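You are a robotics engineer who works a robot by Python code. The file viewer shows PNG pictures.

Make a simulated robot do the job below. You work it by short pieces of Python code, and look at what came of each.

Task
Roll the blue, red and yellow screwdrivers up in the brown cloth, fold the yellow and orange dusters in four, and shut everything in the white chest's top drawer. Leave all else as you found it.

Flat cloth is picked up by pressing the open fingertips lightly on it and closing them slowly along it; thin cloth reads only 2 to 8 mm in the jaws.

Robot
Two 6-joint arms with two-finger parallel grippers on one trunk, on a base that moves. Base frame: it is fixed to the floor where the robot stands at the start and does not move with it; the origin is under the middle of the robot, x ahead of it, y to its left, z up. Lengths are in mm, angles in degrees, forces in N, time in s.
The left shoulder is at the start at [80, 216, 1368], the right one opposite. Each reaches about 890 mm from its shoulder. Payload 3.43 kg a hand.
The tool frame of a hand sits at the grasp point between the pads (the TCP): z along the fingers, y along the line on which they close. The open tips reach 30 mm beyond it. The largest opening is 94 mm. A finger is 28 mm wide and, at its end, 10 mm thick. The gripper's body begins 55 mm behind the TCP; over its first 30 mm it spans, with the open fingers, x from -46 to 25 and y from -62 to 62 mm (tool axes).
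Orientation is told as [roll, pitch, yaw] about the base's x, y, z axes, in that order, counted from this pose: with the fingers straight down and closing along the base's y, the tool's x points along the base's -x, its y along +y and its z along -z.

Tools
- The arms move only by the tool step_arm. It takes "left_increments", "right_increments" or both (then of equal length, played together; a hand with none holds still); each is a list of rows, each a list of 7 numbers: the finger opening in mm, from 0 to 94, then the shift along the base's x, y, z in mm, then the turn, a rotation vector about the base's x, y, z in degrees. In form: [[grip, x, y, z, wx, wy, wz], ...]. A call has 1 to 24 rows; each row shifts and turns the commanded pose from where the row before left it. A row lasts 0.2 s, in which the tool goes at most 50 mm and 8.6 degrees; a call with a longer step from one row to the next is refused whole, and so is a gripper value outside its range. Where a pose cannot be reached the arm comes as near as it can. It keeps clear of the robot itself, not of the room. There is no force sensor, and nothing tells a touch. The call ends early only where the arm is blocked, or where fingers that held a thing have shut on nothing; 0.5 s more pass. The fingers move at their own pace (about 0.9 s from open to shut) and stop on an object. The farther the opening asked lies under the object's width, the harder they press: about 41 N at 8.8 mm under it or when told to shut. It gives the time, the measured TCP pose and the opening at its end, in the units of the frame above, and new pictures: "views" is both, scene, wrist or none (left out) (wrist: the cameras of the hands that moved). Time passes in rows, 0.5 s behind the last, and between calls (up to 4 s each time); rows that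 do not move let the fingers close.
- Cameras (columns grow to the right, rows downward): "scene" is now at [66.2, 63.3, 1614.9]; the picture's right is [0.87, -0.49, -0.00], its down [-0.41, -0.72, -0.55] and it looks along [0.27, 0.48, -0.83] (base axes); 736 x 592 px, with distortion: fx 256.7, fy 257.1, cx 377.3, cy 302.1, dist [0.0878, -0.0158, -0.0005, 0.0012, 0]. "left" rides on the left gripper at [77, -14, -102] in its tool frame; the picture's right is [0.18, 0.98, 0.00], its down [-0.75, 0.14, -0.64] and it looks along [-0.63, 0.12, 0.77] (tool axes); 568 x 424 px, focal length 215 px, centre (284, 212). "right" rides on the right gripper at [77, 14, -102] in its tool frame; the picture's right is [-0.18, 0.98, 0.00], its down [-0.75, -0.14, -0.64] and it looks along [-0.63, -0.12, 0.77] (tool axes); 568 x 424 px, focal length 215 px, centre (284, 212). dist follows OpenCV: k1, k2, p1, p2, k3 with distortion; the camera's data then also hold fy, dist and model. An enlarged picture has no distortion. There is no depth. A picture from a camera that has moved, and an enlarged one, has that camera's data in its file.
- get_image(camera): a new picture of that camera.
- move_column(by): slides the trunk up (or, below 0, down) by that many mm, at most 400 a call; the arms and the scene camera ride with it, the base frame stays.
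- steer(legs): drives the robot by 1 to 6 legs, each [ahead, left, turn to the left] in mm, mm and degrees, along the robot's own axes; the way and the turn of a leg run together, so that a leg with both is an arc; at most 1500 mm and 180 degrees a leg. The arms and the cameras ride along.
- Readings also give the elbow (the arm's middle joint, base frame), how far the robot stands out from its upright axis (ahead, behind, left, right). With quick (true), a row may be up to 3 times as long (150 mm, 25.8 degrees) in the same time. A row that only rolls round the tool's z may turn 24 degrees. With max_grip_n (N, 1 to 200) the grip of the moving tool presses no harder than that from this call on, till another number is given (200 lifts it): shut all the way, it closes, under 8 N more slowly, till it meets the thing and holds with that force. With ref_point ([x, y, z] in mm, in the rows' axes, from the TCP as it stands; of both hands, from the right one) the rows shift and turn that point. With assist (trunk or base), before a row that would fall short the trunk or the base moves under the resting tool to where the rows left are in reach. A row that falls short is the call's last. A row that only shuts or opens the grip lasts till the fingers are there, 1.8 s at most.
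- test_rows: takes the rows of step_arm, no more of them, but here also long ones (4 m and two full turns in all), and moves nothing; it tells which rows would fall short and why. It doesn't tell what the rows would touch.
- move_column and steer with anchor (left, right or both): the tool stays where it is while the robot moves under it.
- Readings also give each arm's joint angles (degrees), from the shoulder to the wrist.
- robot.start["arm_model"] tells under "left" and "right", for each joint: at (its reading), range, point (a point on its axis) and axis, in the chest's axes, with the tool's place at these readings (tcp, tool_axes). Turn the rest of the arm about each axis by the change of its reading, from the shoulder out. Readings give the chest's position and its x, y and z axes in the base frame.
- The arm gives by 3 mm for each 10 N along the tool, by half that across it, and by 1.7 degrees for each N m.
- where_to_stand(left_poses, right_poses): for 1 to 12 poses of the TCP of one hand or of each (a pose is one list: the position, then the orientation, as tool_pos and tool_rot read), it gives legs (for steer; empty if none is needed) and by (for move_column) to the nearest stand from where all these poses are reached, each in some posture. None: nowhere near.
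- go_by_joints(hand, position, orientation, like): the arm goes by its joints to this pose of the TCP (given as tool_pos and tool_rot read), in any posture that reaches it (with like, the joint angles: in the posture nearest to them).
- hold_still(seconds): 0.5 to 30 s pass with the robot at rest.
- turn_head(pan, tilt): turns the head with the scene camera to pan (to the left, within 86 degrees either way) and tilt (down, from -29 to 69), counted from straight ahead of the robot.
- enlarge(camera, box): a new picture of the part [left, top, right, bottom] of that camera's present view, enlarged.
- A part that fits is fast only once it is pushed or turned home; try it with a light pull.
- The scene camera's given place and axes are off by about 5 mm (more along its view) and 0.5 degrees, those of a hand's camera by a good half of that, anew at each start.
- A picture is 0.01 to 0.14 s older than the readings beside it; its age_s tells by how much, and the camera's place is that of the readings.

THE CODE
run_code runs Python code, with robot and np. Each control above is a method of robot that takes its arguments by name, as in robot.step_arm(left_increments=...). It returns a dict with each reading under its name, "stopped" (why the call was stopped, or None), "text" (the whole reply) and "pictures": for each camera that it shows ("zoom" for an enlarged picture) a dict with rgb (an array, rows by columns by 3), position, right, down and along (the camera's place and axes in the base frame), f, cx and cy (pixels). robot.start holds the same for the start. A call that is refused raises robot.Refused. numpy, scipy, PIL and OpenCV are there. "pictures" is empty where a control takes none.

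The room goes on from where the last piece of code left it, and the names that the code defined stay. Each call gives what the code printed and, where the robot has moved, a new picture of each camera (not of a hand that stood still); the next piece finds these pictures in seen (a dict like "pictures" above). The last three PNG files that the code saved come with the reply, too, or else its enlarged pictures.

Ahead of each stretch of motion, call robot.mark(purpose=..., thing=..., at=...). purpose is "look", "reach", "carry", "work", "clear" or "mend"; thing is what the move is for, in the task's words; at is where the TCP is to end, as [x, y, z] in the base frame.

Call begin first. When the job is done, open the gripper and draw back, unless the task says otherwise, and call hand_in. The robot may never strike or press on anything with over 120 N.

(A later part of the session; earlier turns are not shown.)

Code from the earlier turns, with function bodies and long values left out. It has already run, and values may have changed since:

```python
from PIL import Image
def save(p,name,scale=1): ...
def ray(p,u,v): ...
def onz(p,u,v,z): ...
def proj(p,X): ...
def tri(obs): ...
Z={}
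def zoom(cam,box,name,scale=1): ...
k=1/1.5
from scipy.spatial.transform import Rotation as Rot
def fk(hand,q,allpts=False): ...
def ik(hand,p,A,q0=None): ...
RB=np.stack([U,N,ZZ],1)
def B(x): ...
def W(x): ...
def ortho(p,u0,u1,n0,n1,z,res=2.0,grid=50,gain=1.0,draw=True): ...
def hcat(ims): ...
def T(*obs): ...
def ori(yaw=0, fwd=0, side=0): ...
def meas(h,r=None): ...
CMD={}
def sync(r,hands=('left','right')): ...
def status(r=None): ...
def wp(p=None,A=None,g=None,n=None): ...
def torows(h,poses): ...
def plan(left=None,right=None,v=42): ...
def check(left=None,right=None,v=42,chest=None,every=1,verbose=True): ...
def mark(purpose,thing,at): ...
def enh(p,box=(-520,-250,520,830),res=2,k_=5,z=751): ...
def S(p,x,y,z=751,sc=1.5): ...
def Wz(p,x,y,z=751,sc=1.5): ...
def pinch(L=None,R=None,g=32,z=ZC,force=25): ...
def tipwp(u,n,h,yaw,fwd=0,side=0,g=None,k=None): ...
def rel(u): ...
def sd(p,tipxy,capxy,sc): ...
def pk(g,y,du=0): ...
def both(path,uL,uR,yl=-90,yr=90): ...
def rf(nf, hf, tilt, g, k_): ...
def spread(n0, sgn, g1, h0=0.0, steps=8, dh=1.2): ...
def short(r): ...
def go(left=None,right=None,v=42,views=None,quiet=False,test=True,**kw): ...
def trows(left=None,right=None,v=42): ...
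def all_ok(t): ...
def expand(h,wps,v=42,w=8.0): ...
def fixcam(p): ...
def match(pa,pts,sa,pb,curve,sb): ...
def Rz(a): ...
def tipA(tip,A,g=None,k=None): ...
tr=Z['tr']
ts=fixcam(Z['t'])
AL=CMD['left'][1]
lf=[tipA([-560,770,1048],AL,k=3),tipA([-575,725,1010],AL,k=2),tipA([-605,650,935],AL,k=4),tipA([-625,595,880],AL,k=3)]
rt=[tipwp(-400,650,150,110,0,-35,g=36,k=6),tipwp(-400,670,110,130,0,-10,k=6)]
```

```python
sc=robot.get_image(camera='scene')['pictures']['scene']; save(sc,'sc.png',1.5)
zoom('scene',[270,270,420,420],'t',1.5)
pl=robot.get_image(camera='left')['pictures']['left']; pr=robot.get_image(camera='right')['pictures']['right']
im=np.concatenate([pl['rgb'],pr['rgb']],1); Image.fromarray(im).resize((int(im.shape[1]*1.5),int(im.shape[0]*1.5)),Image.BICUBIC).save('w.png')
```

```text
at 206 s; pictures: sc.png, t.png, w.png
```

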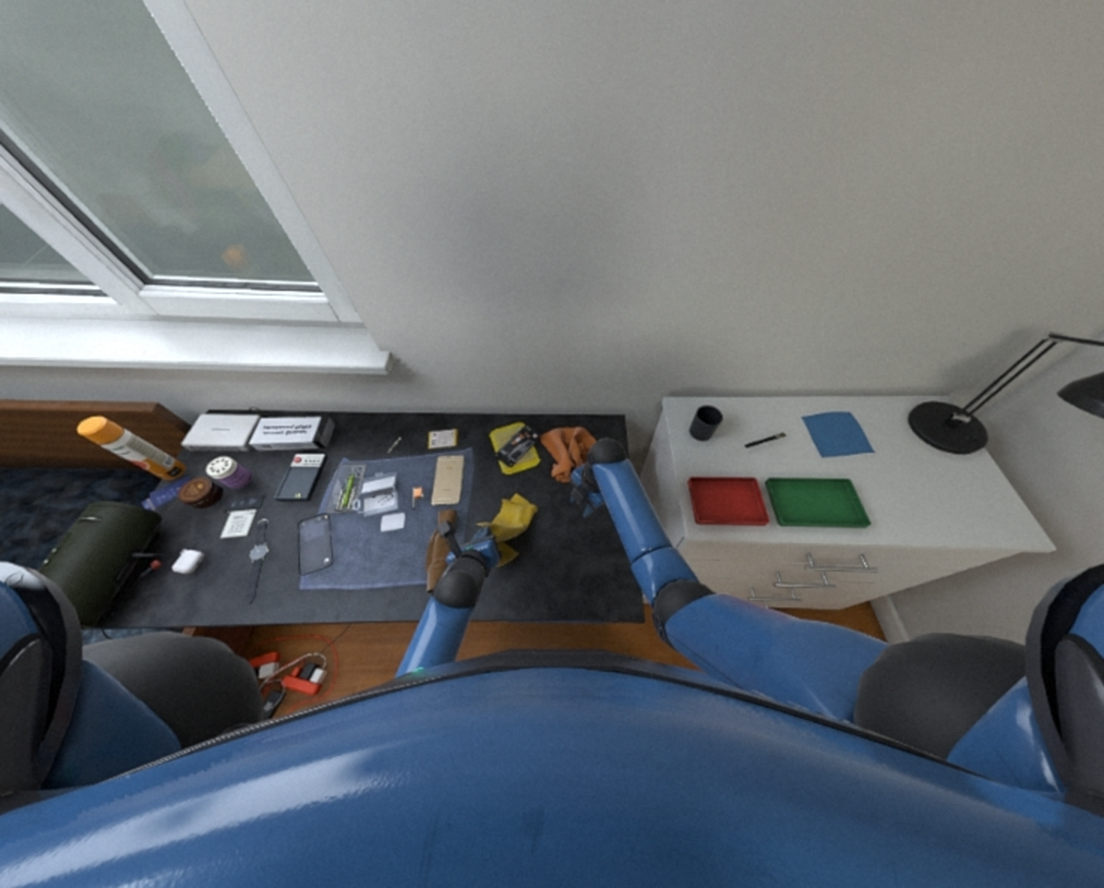

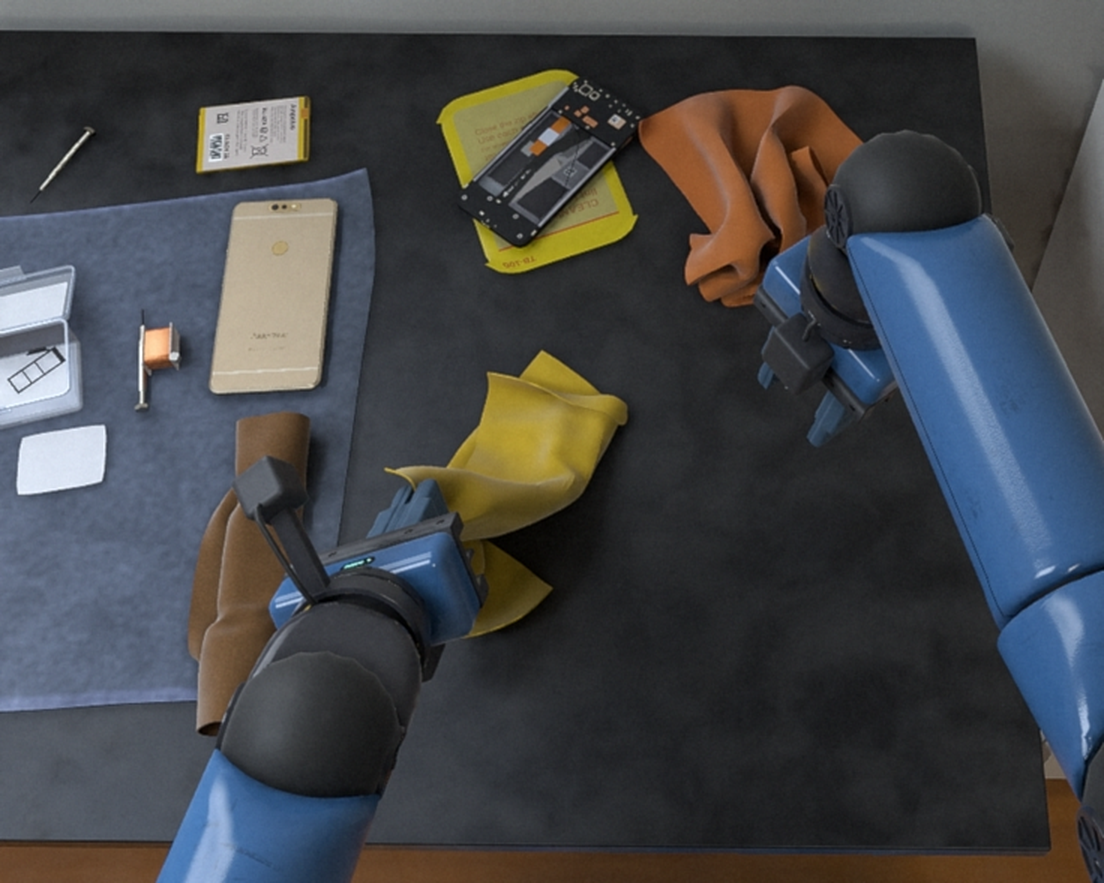

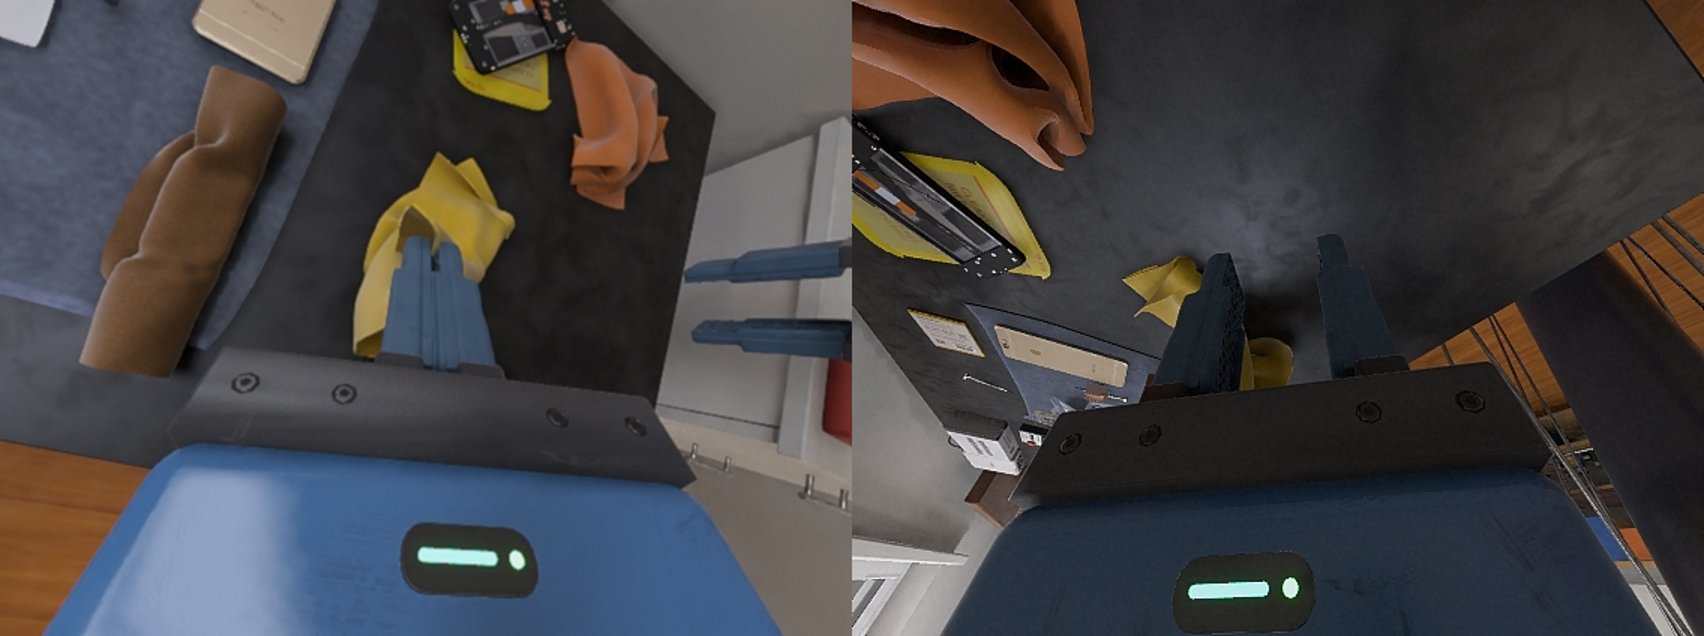

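```python
zoom('scene',[305,315,375,385],'t',1.5)
zoom('left',[200,80,380,260],'l',1.5)
zoom('right',[160,150,330,280],'r',1.5)
print(W(Z['t']['position']), W(Z['l']['position']), W(Z['r']['position']))
```

```text
[-444.1  269.8 1737. ] [-665.1  547.5 1021.7] [-309.7  708.4  977.1]
at 206 s; pictures: t.png, l.png, r.png
```

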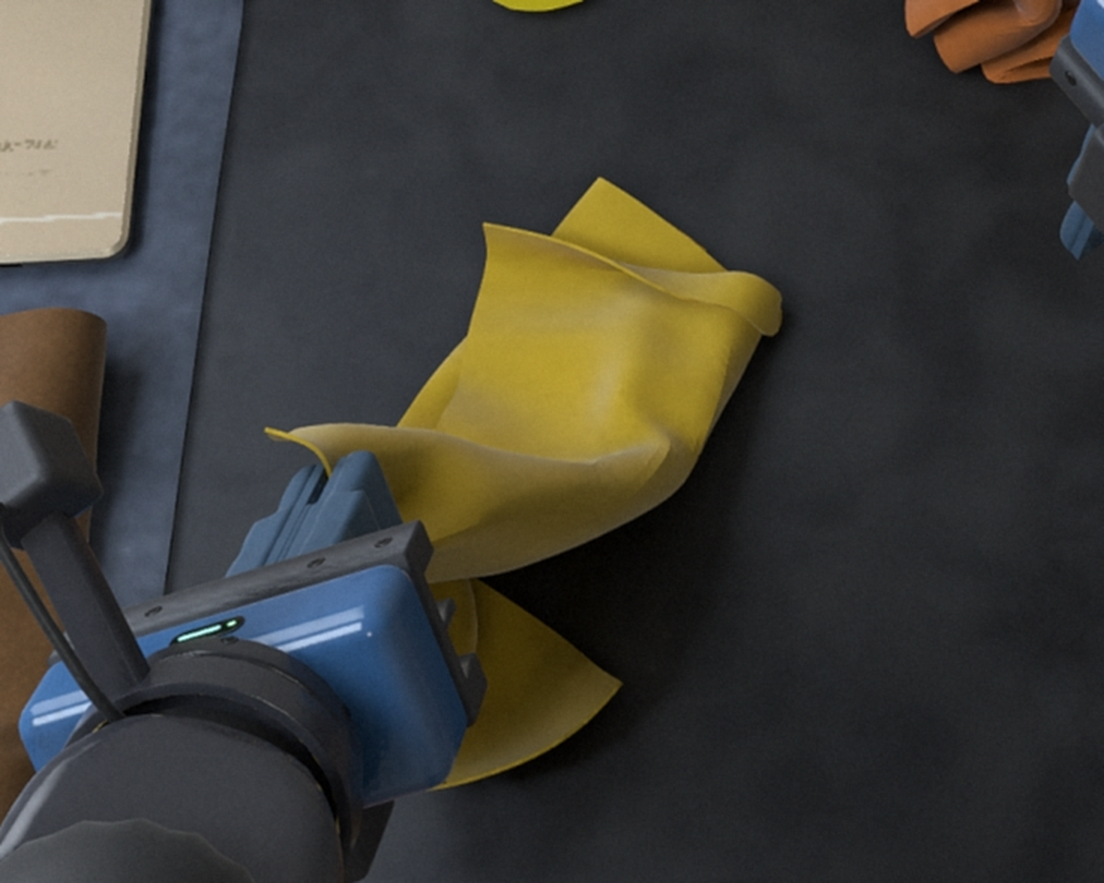

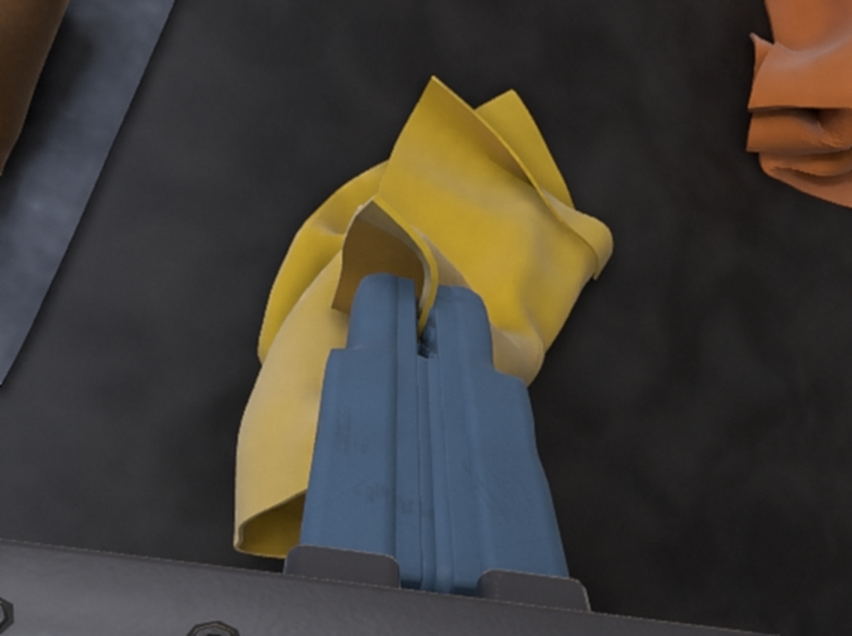

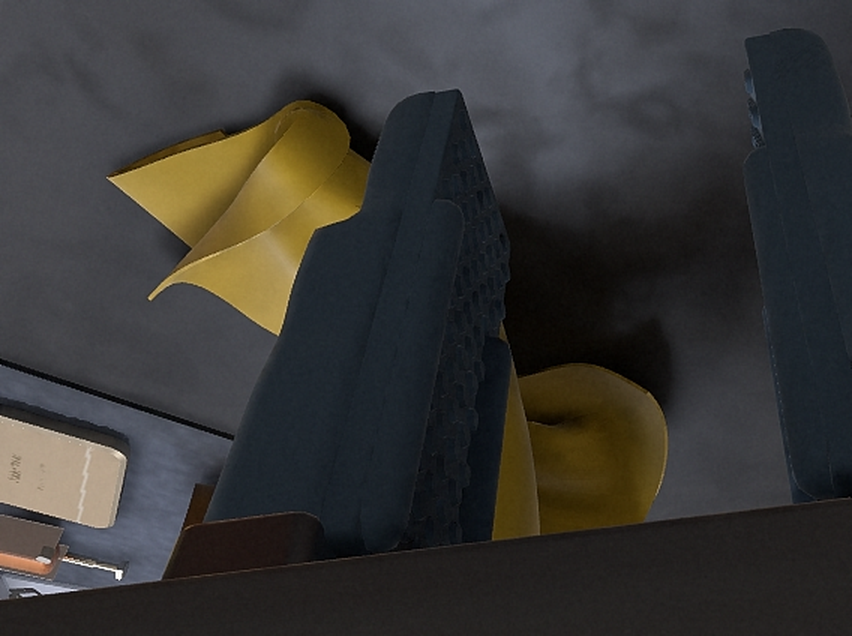

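```python
t,l,r_=Z['t'],Z['l'],Z['r']
def TT(*obs): return T(*[(p,x/1.5,y/1.5) for p,x,y in obs])
print('D',TT((t,622,685),(r_,650,393)))
print('C',TT((t,600,177),(l,511,90),(r_,107,178)))
print('B',TT((t,484,223),(l,434,76),(r_,150,299)))
print('A',TT((t,266,431),(l,372,199)))
print('BCfold',TT((t,780,310),(l,611,245),(r_,300,101)))
for z in (751,760,770,780): print(z,S(t,622,685,z).round(0),S(t,450,785,z).round(0),S(t,480,582,z).round(0))
```

```text
D (array([-565.2,  575.4,  767.8]), [0.9, 0.9])
C (array([-584.5,  755.3,  753.1]), [3.3, 2.5, 1.4])
B (array([-618.9,  732.3,  765.9]), [3.5, 3.1, 1.4])
A (array([-647.1,  599.7,  916.3]), [2.0, 2.0])
BCfold (array([-521.6,  711.4,  755. ]), [7.5, 6.1, 2.6])
751 [-564.  583.  751.] [-614.  553.  751.] [-610.  616.  751.]
760 [-563.  581.  760.] [-612.  550.  760.] [-609.  613.  760.]
770 [-562.  577.  770.] [-610.  547.  770.] [-607.  609.  770.]
780 [-560.  574.  780.] [-609.  545.  780.] [-605.  606.  780.]
at 206 s; pictures: none, as the robot has not moved
```

```python
zoom('scene',[325,352,355,382],'t2',1.5)
zoom('right',[250,210,310,270],'r2',1.5)
match(t,[(600,707),(570,733),(540,753),(500,772),(460,784)],1.5,r_,[(650,393),(662,415),(667,450),(660,490),(648,520)],1.5)
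match(t,[(595,663),(560,635),(520,605),(485,583)],1.5,r_,[(650,393),(615,372),(580,363),(550,368),(520,377)],1.5)
print([ (j['range']) for j in robot.start['arm_model']['right']['joints']] if 'joints' in robot.start['arm_model']['right'] else robot.start['arm_model']['right'])
```

```text
(600, 707) [-570.  564.  785.] 0.0
(570, 733) [-579.  559.  777.] 0.0
(540, 753) [-588.  554.  772.] 0.0
(500, 772) [-600.  549.  771.] 0.1
(460, 784) [-611.  544.  775.] 0.0
(595, 663) [-576.  587.  756.] 0.1
(560, 635) [-588.  597.  751.] 0.0
(520, 605) [-601.  606.  751.] 0.2
(485, 583) [-610.  610.  750.] 4.8
{'at': [-36.83, 5.37, 0.0, 100.68, 0.06, -106.13, 36.9], 'range': [[-107.0, 107.0], [-66.0, 124.0], [0.0, 0.0], [2.0, 147.0], [-164.0, 164.0], [-115.0, 115.0], [-172.0, 172.0]], 'point': [[79.7, -215.8, 102.1], [79.8, -215.8, 0.2], [87.9, -209.6, -108.0], [136.5, -173.3, -357.2], [222.8, -108.6, -364.6], [388.9, 15.8, -304.8], [388.8, 15.8, -374.8]], 'axis': [[0.0002, 0.0001, -1.0], [0.5995, -0.8004, 0.0], [0.0, 0.0, 0.0], [0.5995, -0.8004, 0.0], [0.7691, 0.5761, 0.2768], [0.5997, -0.8002, -0.0009], [-0.0014, 0.0001, -1.0]], 'slides': [False, False, False, False, False, False, False], 'tcp': [388.6, 15.8, -509.8], 'tool_axes': [[-1.0, 0.0009, 0.0014], [0.0009, 1.0, 0.0001], [-0.0014, 0.0001, -1.0]]}
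at 206 s; pictures: t2.png, r2.png
```

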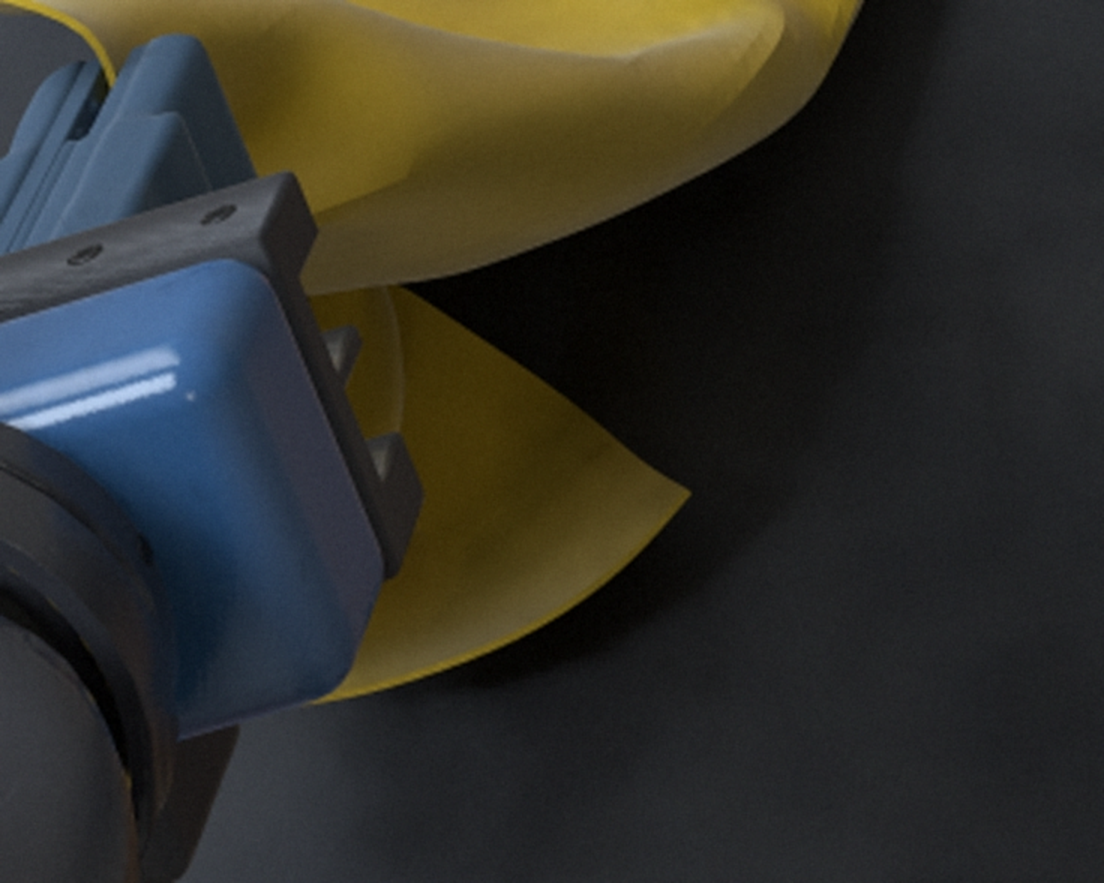

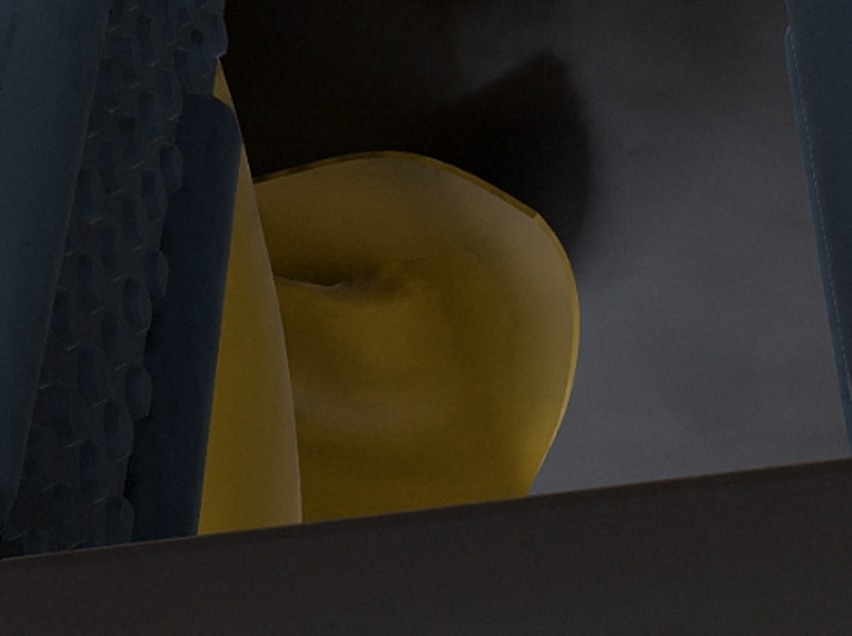

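```python
def orit(yaw,tilt):
    # tilt about the tool's horizontal x axis; tilt>0 -> fingers point 90 deg ccw of camera direction
    a=np.radians(yaw-90); ax=np.array([np.cos(a),np.sin(a),0])
    return Rot.from_rotvec(ax*np.radians(tilt)).as_matrix()@ori(yaw)
AR=orit(124,45); print(AR.round(2))
e=np.array([-579,560,771.]); zt=AR[:,2]; yu=AR[:,1]*np.sign(AR[2,1])
pre=e+yu*12-zt*40
AL=ori(-165,15,20)
lf=[tipA([-665,607,857],AL,0,8)]
rt=[tipA(pre,AR,34,8)]
print(pre, rt[0]['p'])
check(lf,rt); t_=trows(lf,rt)
```

```text
[[ 0.8  0.4 -0.4]
 [ 0.6 -0.6  0.6]
 [-0.  -0.7 -0.7]]
[-567.9  543.6  807.8] [-556.1  526.   829. ]
left 8 rows; bad [(2, 3), (3, 10), (4, 17), (5, 23), (6, 29), (7, 35)] min [  -5.  -24.    0.   95.    1.  -77. -172.] max [   9.   -7.    0.  103.   17.  -36. -159.] maxstep 9.0
right 8 rows; bad [] min [ -57.   -5.    0.   72.  -34.  -77. -110.] max [-20.  10.   0.  82.  10. -30. -42.] maxstep 21.0
8 left hand would fall short: row 4, 5, 6, 7, 8 (row 4: joint 6 at its end (1 is at the shoulder); short by 9.0 mm and 5.0 degrees; another posture of the arm reaches the last pose; with assist the robot looks for a place from which the rows are in reach)
at 206 s; pictures: scene
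```

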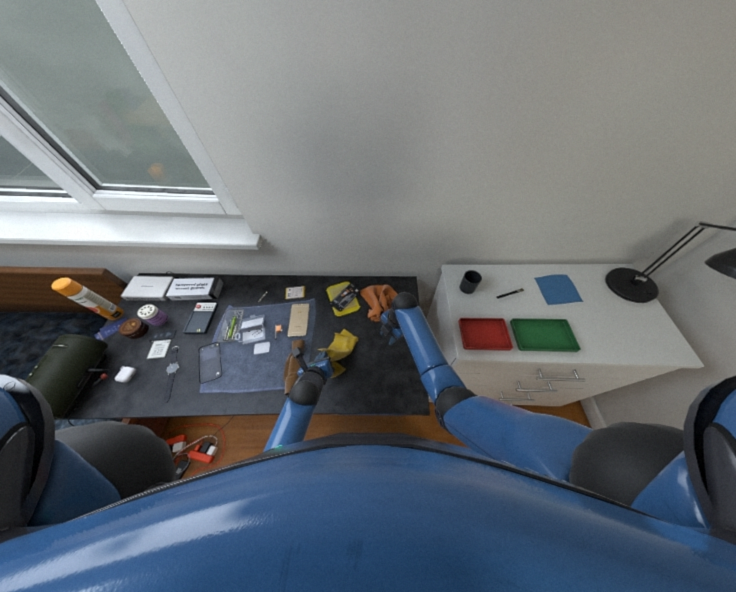

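```python
print(CMD['left'][1].round(2))
for yaw,f_,s_ in [(-150,20,10),(-145,20,15),(-140,15,15),(-150,25,15),(-135,15,20)]:
    AL=ori(yaw,f_,s_); print(yaw,f_,s_,AL[:,0].round(2),AL[:,2].round(2)); check([tipA([-665,607,857],AL,0,8)])
```

```text
[[-0.3  0.9  0. ]
 [ 0.7  0.2  0.7]
 [ 0.7  0.2 -0.7]]
-150 20 10 [-0.5  0.8  0.2] [ 0.2  0.3 -0.9]
left 8 rows; bad [] min [  -7.  -24.    0.   98.   -4.  -69. -164.] max [   9.  -11.    0.  103.   14.  -36. -152.] maxstep 5.0
-145 20 15 [-0.6  0.8  0.1] [ 0.3  0.3 -0.9]
left 8 rows; bad [] min [  -6.  -24.    0.   96.   -3.  -71. -165.] max [  13.  -10.    0.  103.   20.  -36. -153.] maxstep 6.0
-140 15 15 [-0.6  0.8  0. ] [ 0.3  0.2 -0.9]
left 8 rows; bad [] min [  -6.  -24.    0.   95.   -3.  -77. -159.] max [  12.   -7.    0.  103.   18.  -37. -151.] maxstep 6.0
-150 25 15 [-0.5  0.8  0.2] [ 0.3  0.4 -0.9]
left 8 rows; bad [(6, 1), (7, 3)] min [  -6.  -25.    0.   97.   -3.  -65. -172.] max [  13.  -12.    0.  103.   22.  -34. -154.] maxstep 7.0
-135 15 20 [-0.7  0.8 -0.1] [ 0.3  0.2 -0.9]
left 8 rows; bad [] min [  -6.  -24.    0.   92.   -2.  -79. -160.] max [  16.   -6.    0.  103.   24.  -37. -152.] maxstep 7.0
at 206 s; pictures: none, as the robot has not moved
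```

```python
AL=ori(-147,20,14)
mark('reach','yellow duster',rt[0]['p'])
r=go(left=[tipA([-665,607,857],AL,0,7),wp(n=2)],right=[tipA(pre,AR,34,9)],max_grip_n=25)
zoom('scene',[305,325,375,395],'t',1.5)
zoom('right',[184,100,384,260],'r',1.5)
```

```text
t 208.3 stopped None chest [-444.  169. 1492.]
  left [-672.3  597.3  886.3] err [-0.   0.3  1.9] [ 0.2  0.4 -0.1] gap 1.9 q [12.2, -10.2, 0.0, 96.9, 18.6, -70.8, -165.7]
  right [-557.   527.   829.8] err [-0.9  1.   0.8] [-0.3 -0.1  0.1] gap 34.4 q [-57.2, -3.8, 0.0, 72.0, -33.4, -30.1, -43.4]
at 208 s; pictures: scene, right, left, t.png, r.png
```

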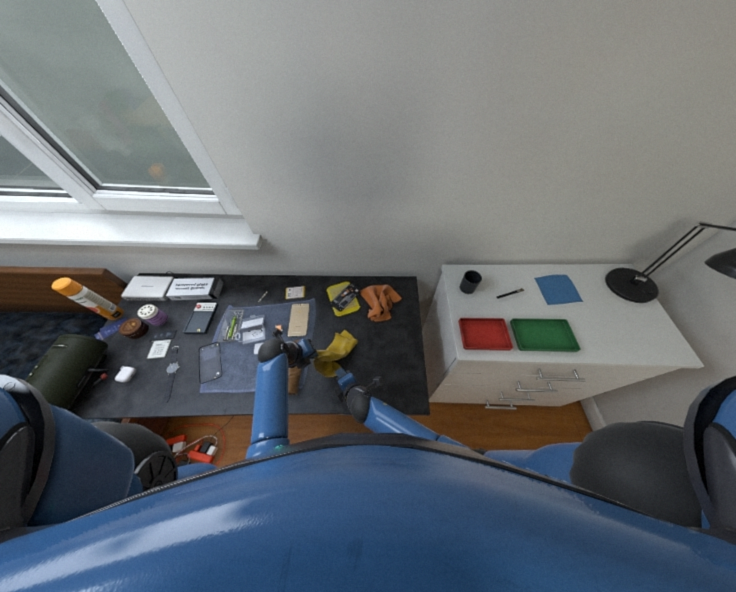

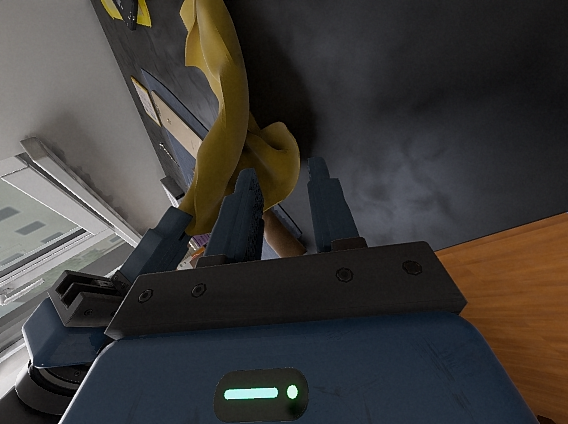

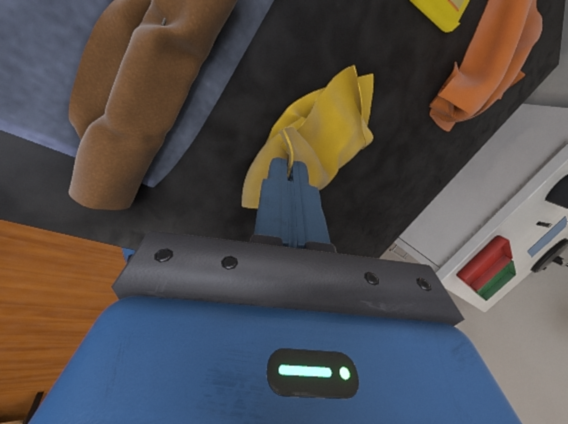

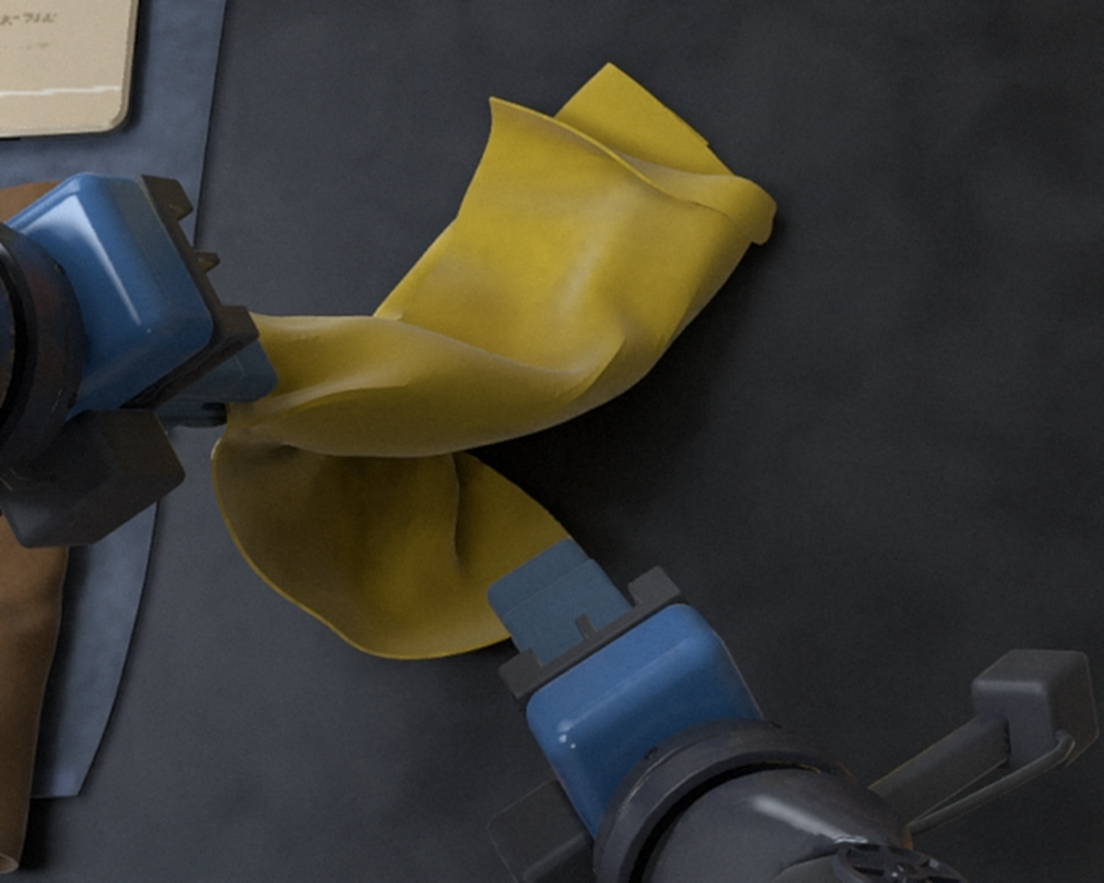

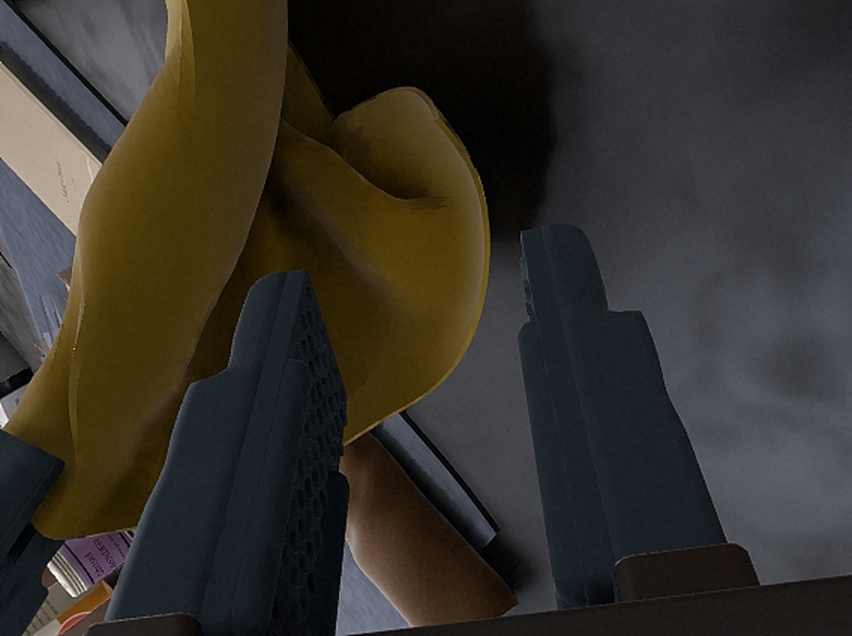

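```python
r3=Z['r']; t3=Z['t']
pts=np.array([[-565.2,575.4,767.8],[-579,559,775],[-588,554,772],[-600,549,771],[-611,544,775],[-588,597,751]])
print((proj(r3,pts@RB.T)*1.5).round(0)); print((proj(t3,pts@RB.T)*1.5).round(0))
match(t3,[(505,639),(460,653),(410,659),(370,655),(330,625),(270,585)],1.5,r3,[(437,117),(465,150),(485,200),(490,250),(483,300),(468,345),(440,385),(400,412),(345,443)],1.5)
match(t3,[(570,535),(530,497),(490,468)],1.5,r3,[(437,117),(425,95),(408,87),(380,94),(340,116)],1.5)
```

```text
[[463.  93.]
 [475. 209.]
 [488. 246.]
 [490. 291.]
 [480. 341.]
 [421.  84.]]
[[624. 563.]
 [571. 610.]
 [540. 630.]
 [499. 647.]
 [458. 660.]
 [560. 510.]]
(505, 639) [-591.  538.  818.] 0.0
(460, 653) [-610.  545.  778.] 0.0
(410, 659) [-627.  548.  767.] 1.2
(370, 655) [-640.  552.  758.] 1.0
(330, 625) [-661.  570.  724.] 0.1
(270, 585) [-691.  595.  681.] 0.1
(570, 535) [-583.  587.  759.] 0.0
(530, 497) [-599.  604.  743.] 0.0
(490, 468) [-614.  616.  734.] 0.0
at 208 s; pictures: none, as the robot has not moved
```

```python
m=np.array([-0.56,0.83,0]); e=np.array([-580,561,771.])
c1=e+zt*15+yu*9
r=go(right=[tipA(e-zt*8+yu*8,AR,27,2),tipA(c1,AR,27,2),tipA(c1+m*5,AR,27,1)])
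zoom('right',[184,100,384,260],'r',1.5)
zoom('scene',[320,345,365,390],'t',1)
```

```text
t 209.7 stopped None chest [-445.  169. 1492.]
  left [-672.3  597.8  885.6] err [-0.   0.7  1.2] [ 0.1  0.4 -0.1] gap 1.9 q [12.2, -10.2, 0.0, 96.8, 18.6, -70.7, -165.7]
  right [-580.9  562.5  788.3] err [-0.5  0.9  0.3] [-0.3 -0.1  0.1] gap 28.3 q [-54.3, 8.0, 0.0, 49.0, -45.7, -19.8, -31.3]
at 210 s; pictures: scene, right, r.png, t.png
```

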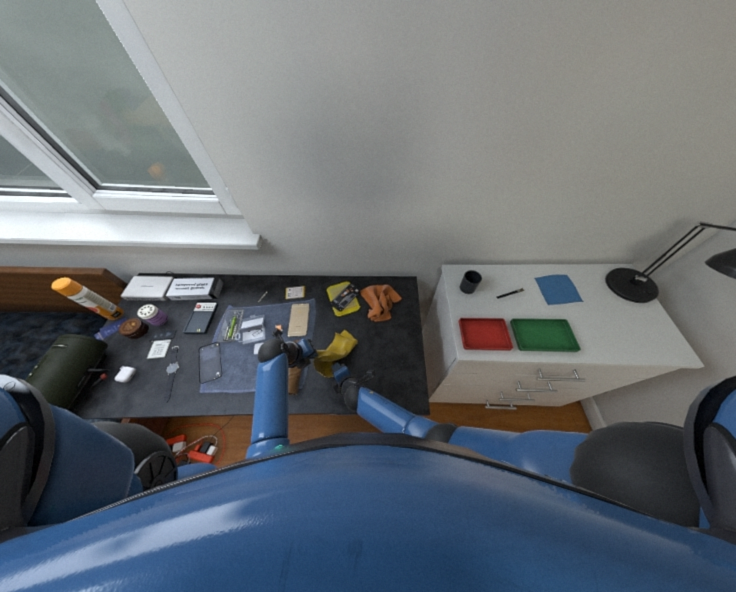

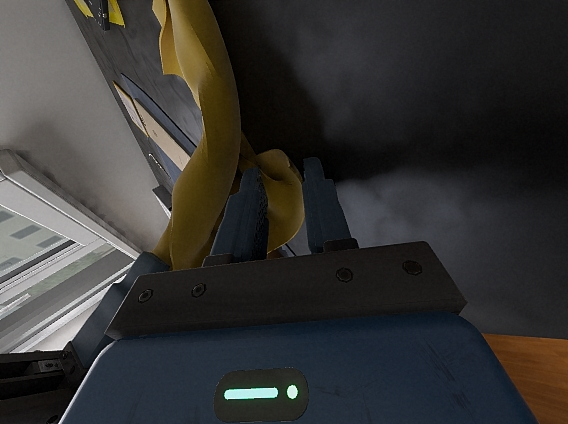

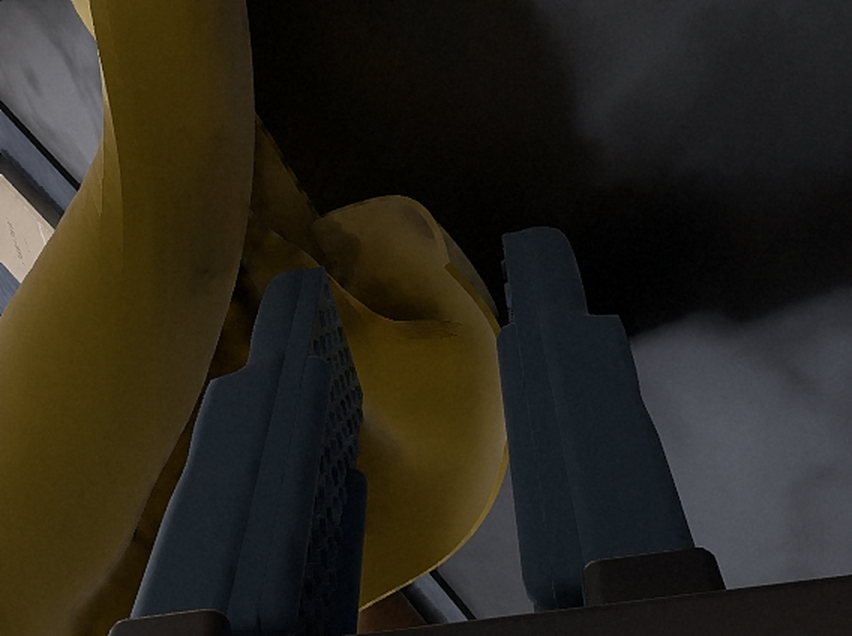

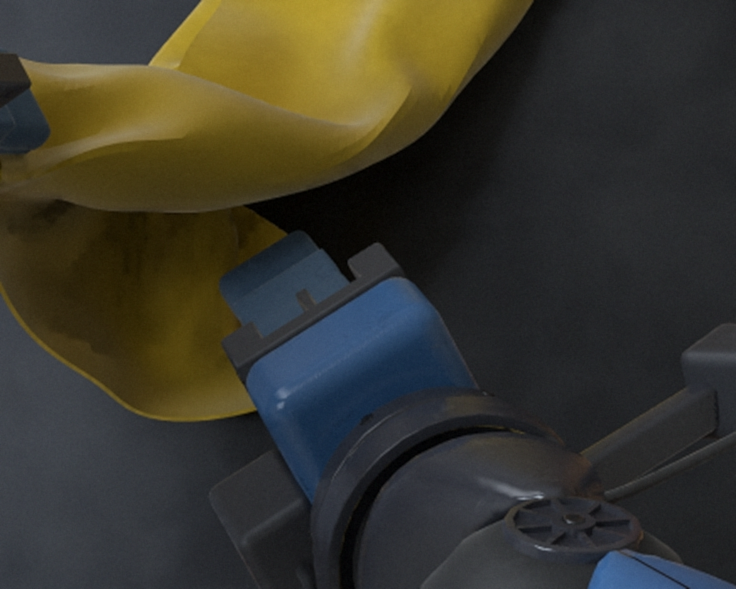

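```python
r4=Z['r']
Dp,err=TT((r3,437,117),(r4,447,265)); p,A=meas('right'); print(Dp,err,'tool',(A.T@(Dp-p)).round(1))
print(TT((r3,445,200),(r4,458,329)), TT((r3,408,87),(r4,400,196)))
# where would the edge be at tool x=const planes
def onplane(pic,x,y,p0,nrm,sc=1.5):
    o=W(pic['position']); X=W(onz(pic,x/sc,y/sc,0 if True else 0)); d=X-o
    s=((p0-o)@nrm)/(d@nrm); return o+s*d
for x,y in [(447,265),(475,295),(497,330),(508,450),(480,520)]:
    print((x,y),[(A.T@(onplane(r4,x,y,p+A[:,0]*xx,A[:,0])-p)).round(0) for xx in (20,10,0,-14,-30)])
```

```text
[-563.6  572.7  779. ] [0.3, 0.3] tool [20.   7.4  5.7]
(array([-604.6,  576.3,  757. ]), [0.1, 0.1]) (array([-582.6,  594.7,  760.6]), [0.9, 0.9])
(447, 265) [array([20.,  7.,  6.]), array([10.,  6., 25.]), array([-0.,  4., 44.]), array([-14.,   3.,  70.]), array([-30.,   1., 100.])]
(475, 295) [array([20., 11., -4.]), array([10., 10., 14.]), array([-0.,  9., 31.]), array([-14.,   8.,  55.]), array([-30.,   7.,  83.])]
(497, 330) [array([ 20.,  13., -13.]), array([10., 13.,  3.]), array([ 0., 12., 19.]), array([-14.,  12.,  40.]), array([-30.,  11.,  65.])]
(508, 450) [array([ 20.,  13., -35.]), array([ 10.,  12., -24.]), array([ -0.,  12., -12.]), array([-14.,  11.,   4.]), array([-30.,  11.,  23.])]
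(480, 520) [array([ 20.,   9., -45.]), array([ 10.,   8., -35.]), array([ -0.,   7., -25.]), array([-14.,   6., -11.]), array([-30.,   4.,   5.])]
at 210 s; pictures: none, as the robot has not moved
```

```python
c2=c1+m*5
r=go(right=[tipA(c2-yu*1,AR,13,1),tipA(c2-yu*6,AR,0,1),tipA(c2-yu*10,AR,0,1),wp(n=2)],max_grip_n=25)
zoom('right',[184,100,384,260],'r',1.5)
```

```text
t 212.2 stopped None chest [-444.  169. 1492.]
  left [-672.1  597.4  885.7] err [0.2 0.4 1.3] [ 0.2  0.4 -0.1] gap 1.9 q [12.2, -10.2, 0.0, 96.8, 18.6, -70.7, -165.7]
  right [-577.2  556.3  781.8] err [-0.7  0.6  0.9] [0.  0.1 0.1] gap 1.9 q [-54.9, 7.9, 0.0, 47.4, -51.0, -18.8, -25.4]
at 212 s; pictures: scene, right, r.png
```

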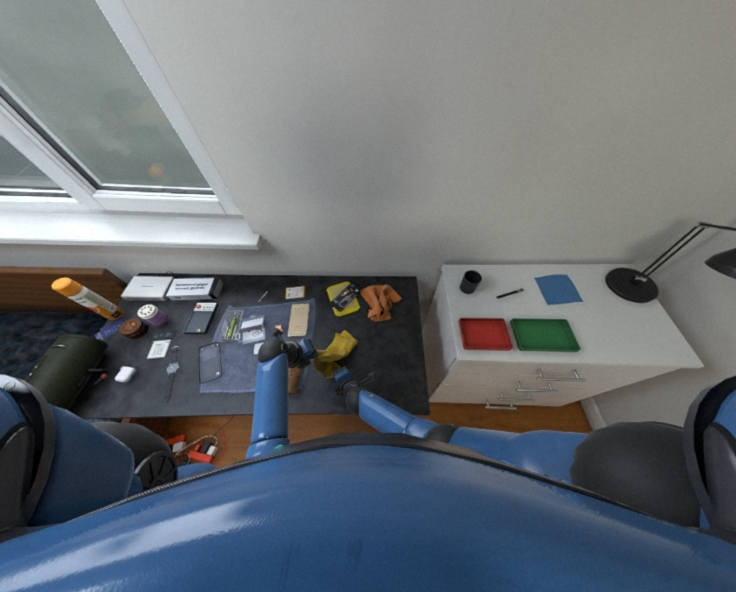

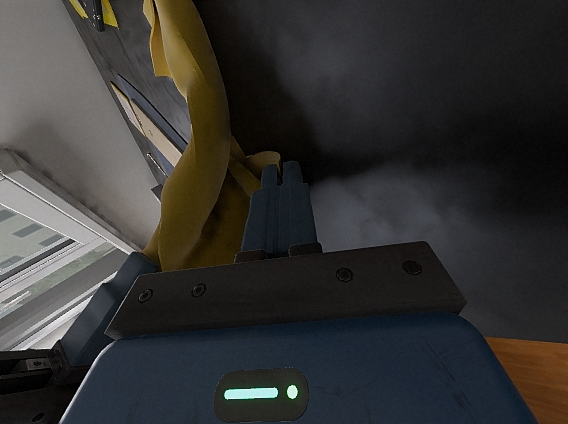

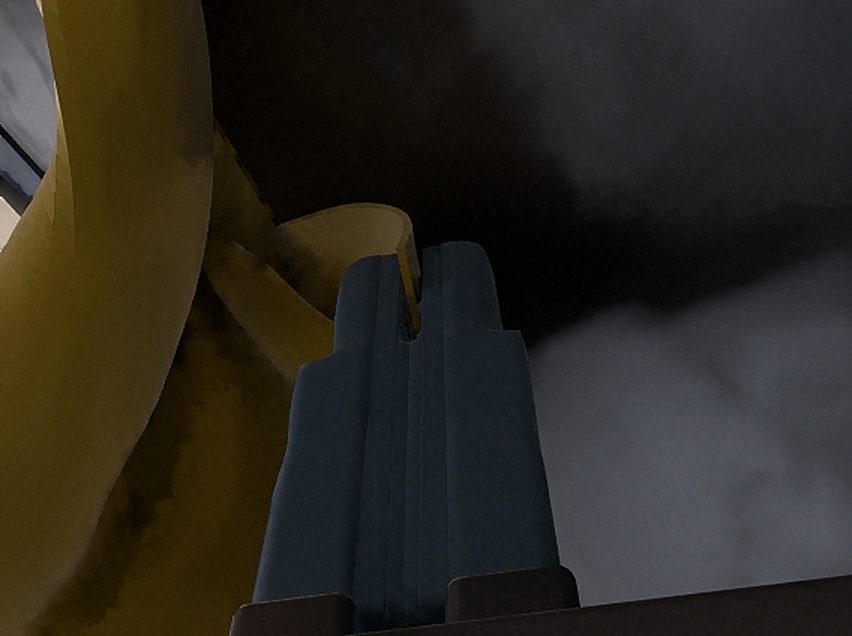

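```python
lf=[tipA([-655,597,878],ori(-125,25,14),0,3),tipA([-600,565,940],ori(-100,30,5),0,3),tipwp(-525,530,235,-90,35,0,0,4)]
rt=[tipA([-545,570,820],orit(115,40),0,3),tipA([-472,555,922],orit(98,36),0,3),tipwp(-390,530,235,90,35,0,0,4)]
check(lf,rt); t_=trows(lf,rt)
```

```text
left 11 rows; bad [] min [ -43.  -26.    0.   99.  -24.  -76. -159.] max [ 12. -12.   0. 127.  20. -64. -47.] maxstep 15.0
right 11 rows; bad [] min [-55. -22.   0.  59. -38. -79. -44.] max [-48.   3.   0. 125. -26. -26. -37.] maxstep 11.0
11 every row is in reach
at 212 s; pictures: scene
```

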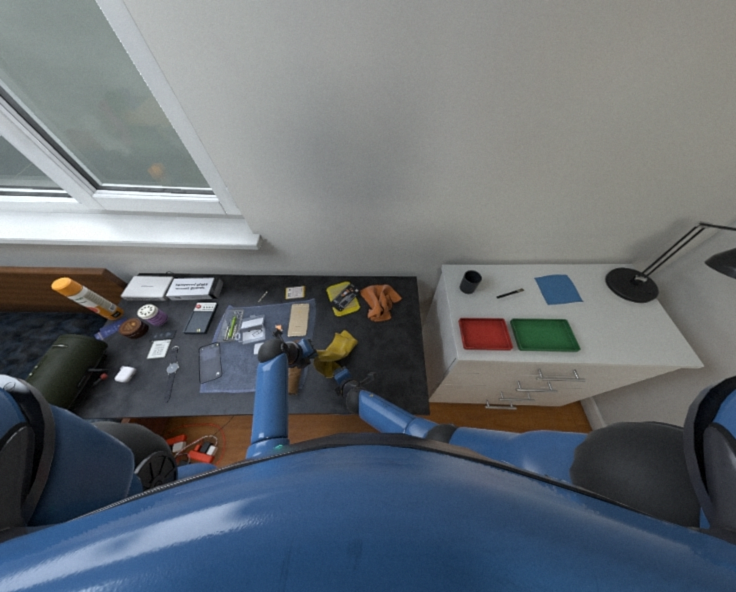

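```python
mark('work','yellow duster',rt[-1]['p'])
r=go(lf,rt,max_grip_n=30)
zoom('scene',[315,320,425,420],'t',1.5)
```

```text
t 214.9 stopped None chest [-444.  169. 1492.]
  left [-525.   512.7 1010.9] err [-0.  -0.1  1.3] [ 0.2 -0.1  0.2] gap 1.9 q [-42.9, -25.0, 0.0, 127.1, -23.8, -76.1, -46.6]
  right [-390.4  513.4 1010.2] err [-0.4  0.6  0.6] [0.  0.1 0. ] gap 1.9 q [-47.7, -21.7, 0.0, 124.9, -25.6, -79.1, -42.8]
at 215 s; pictures: scene, right, left, t.png
```

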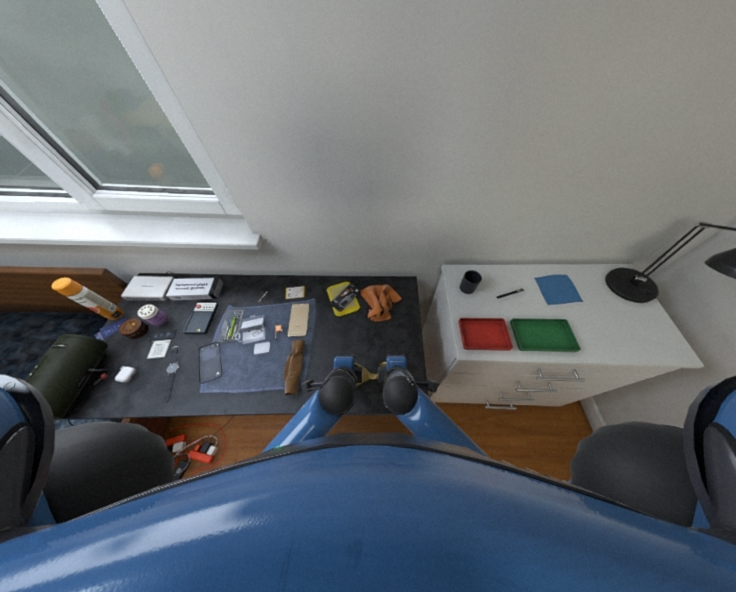

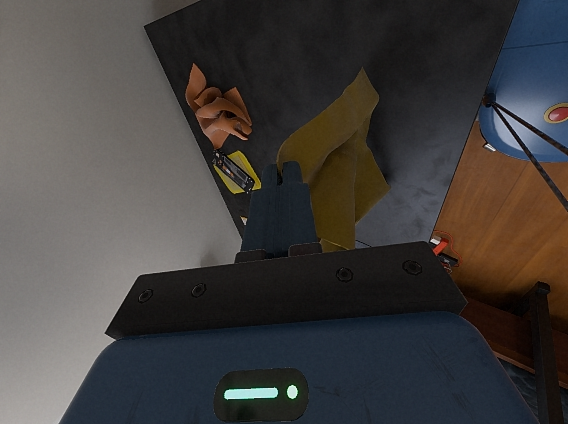

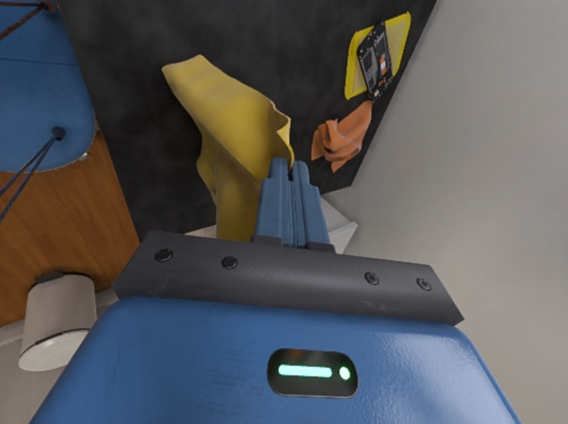

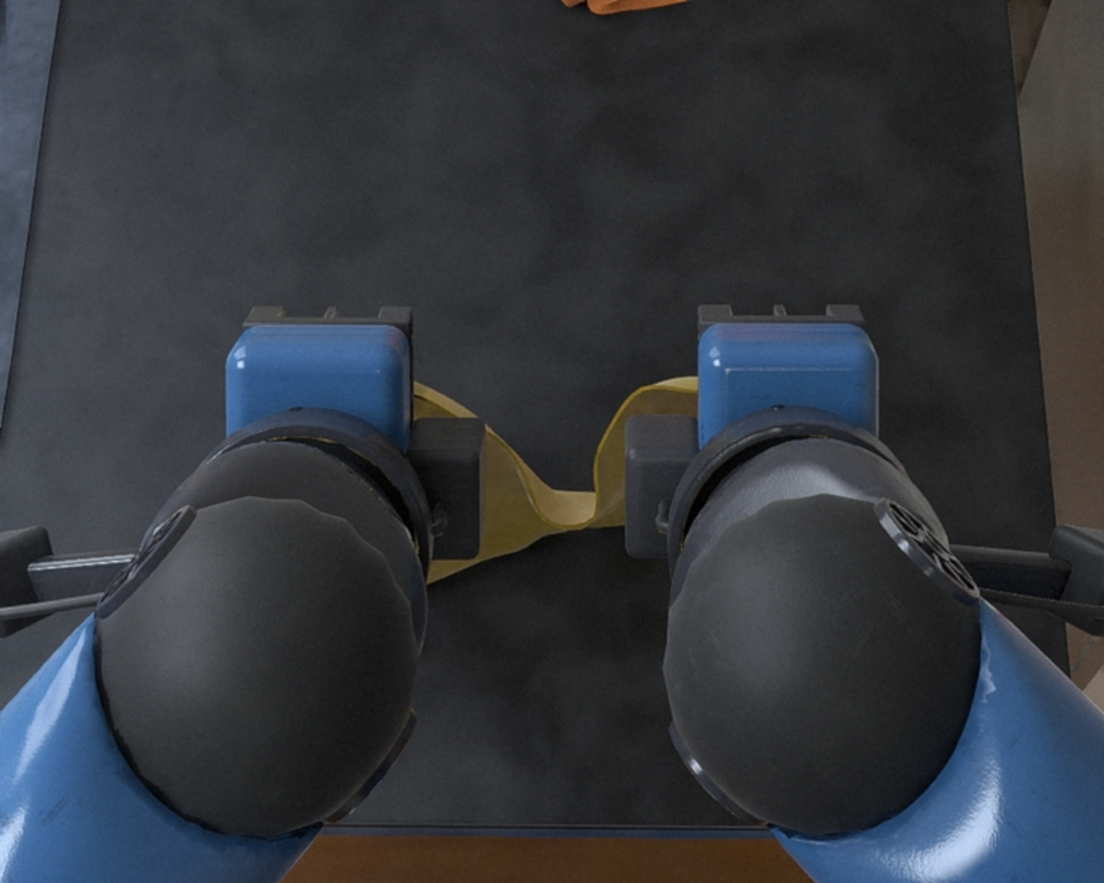

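```python
t=Z['t']
pts=[(415,382),(450,397),(485,420),(520,465),(540,510),(565,528),(592,522),(597,470),(605,435),(630,395),(660,381),(697,378)]
P=np.array([S(t,x,y,998) for x,y in pts]); print(P.round(0)); L=np.linalg.norm(np.diff(P,axis=0),axis=1).sum(); print(L, P[-1,0]-P[0,0], 'slack',L-(P[-1,0]-P[0,0]))
zoom('left',[130,30,330,260],'l',1.5); zoom('right',[240,40,440,270],'r',1.5)
```

```text
[[-507.  525.  998.]
 [-496.  520.  998.]
 [-484.  512.  998.]
 [-472.  497.  998.]
 [-465.  483.  998.]
 [-457.  477.  998.]
 [-449.  479.  998.]
 [-447.  495.  998.]
 [-445.  507.  998.]
 [-437.  520.  998.]
 [-427.  525.  998.]
 [-414.  526.  998.]]
147.61709955773281 92.78139299791462 slack 54.83570655981819
at 217 s; pictures: l.png, r.png
```

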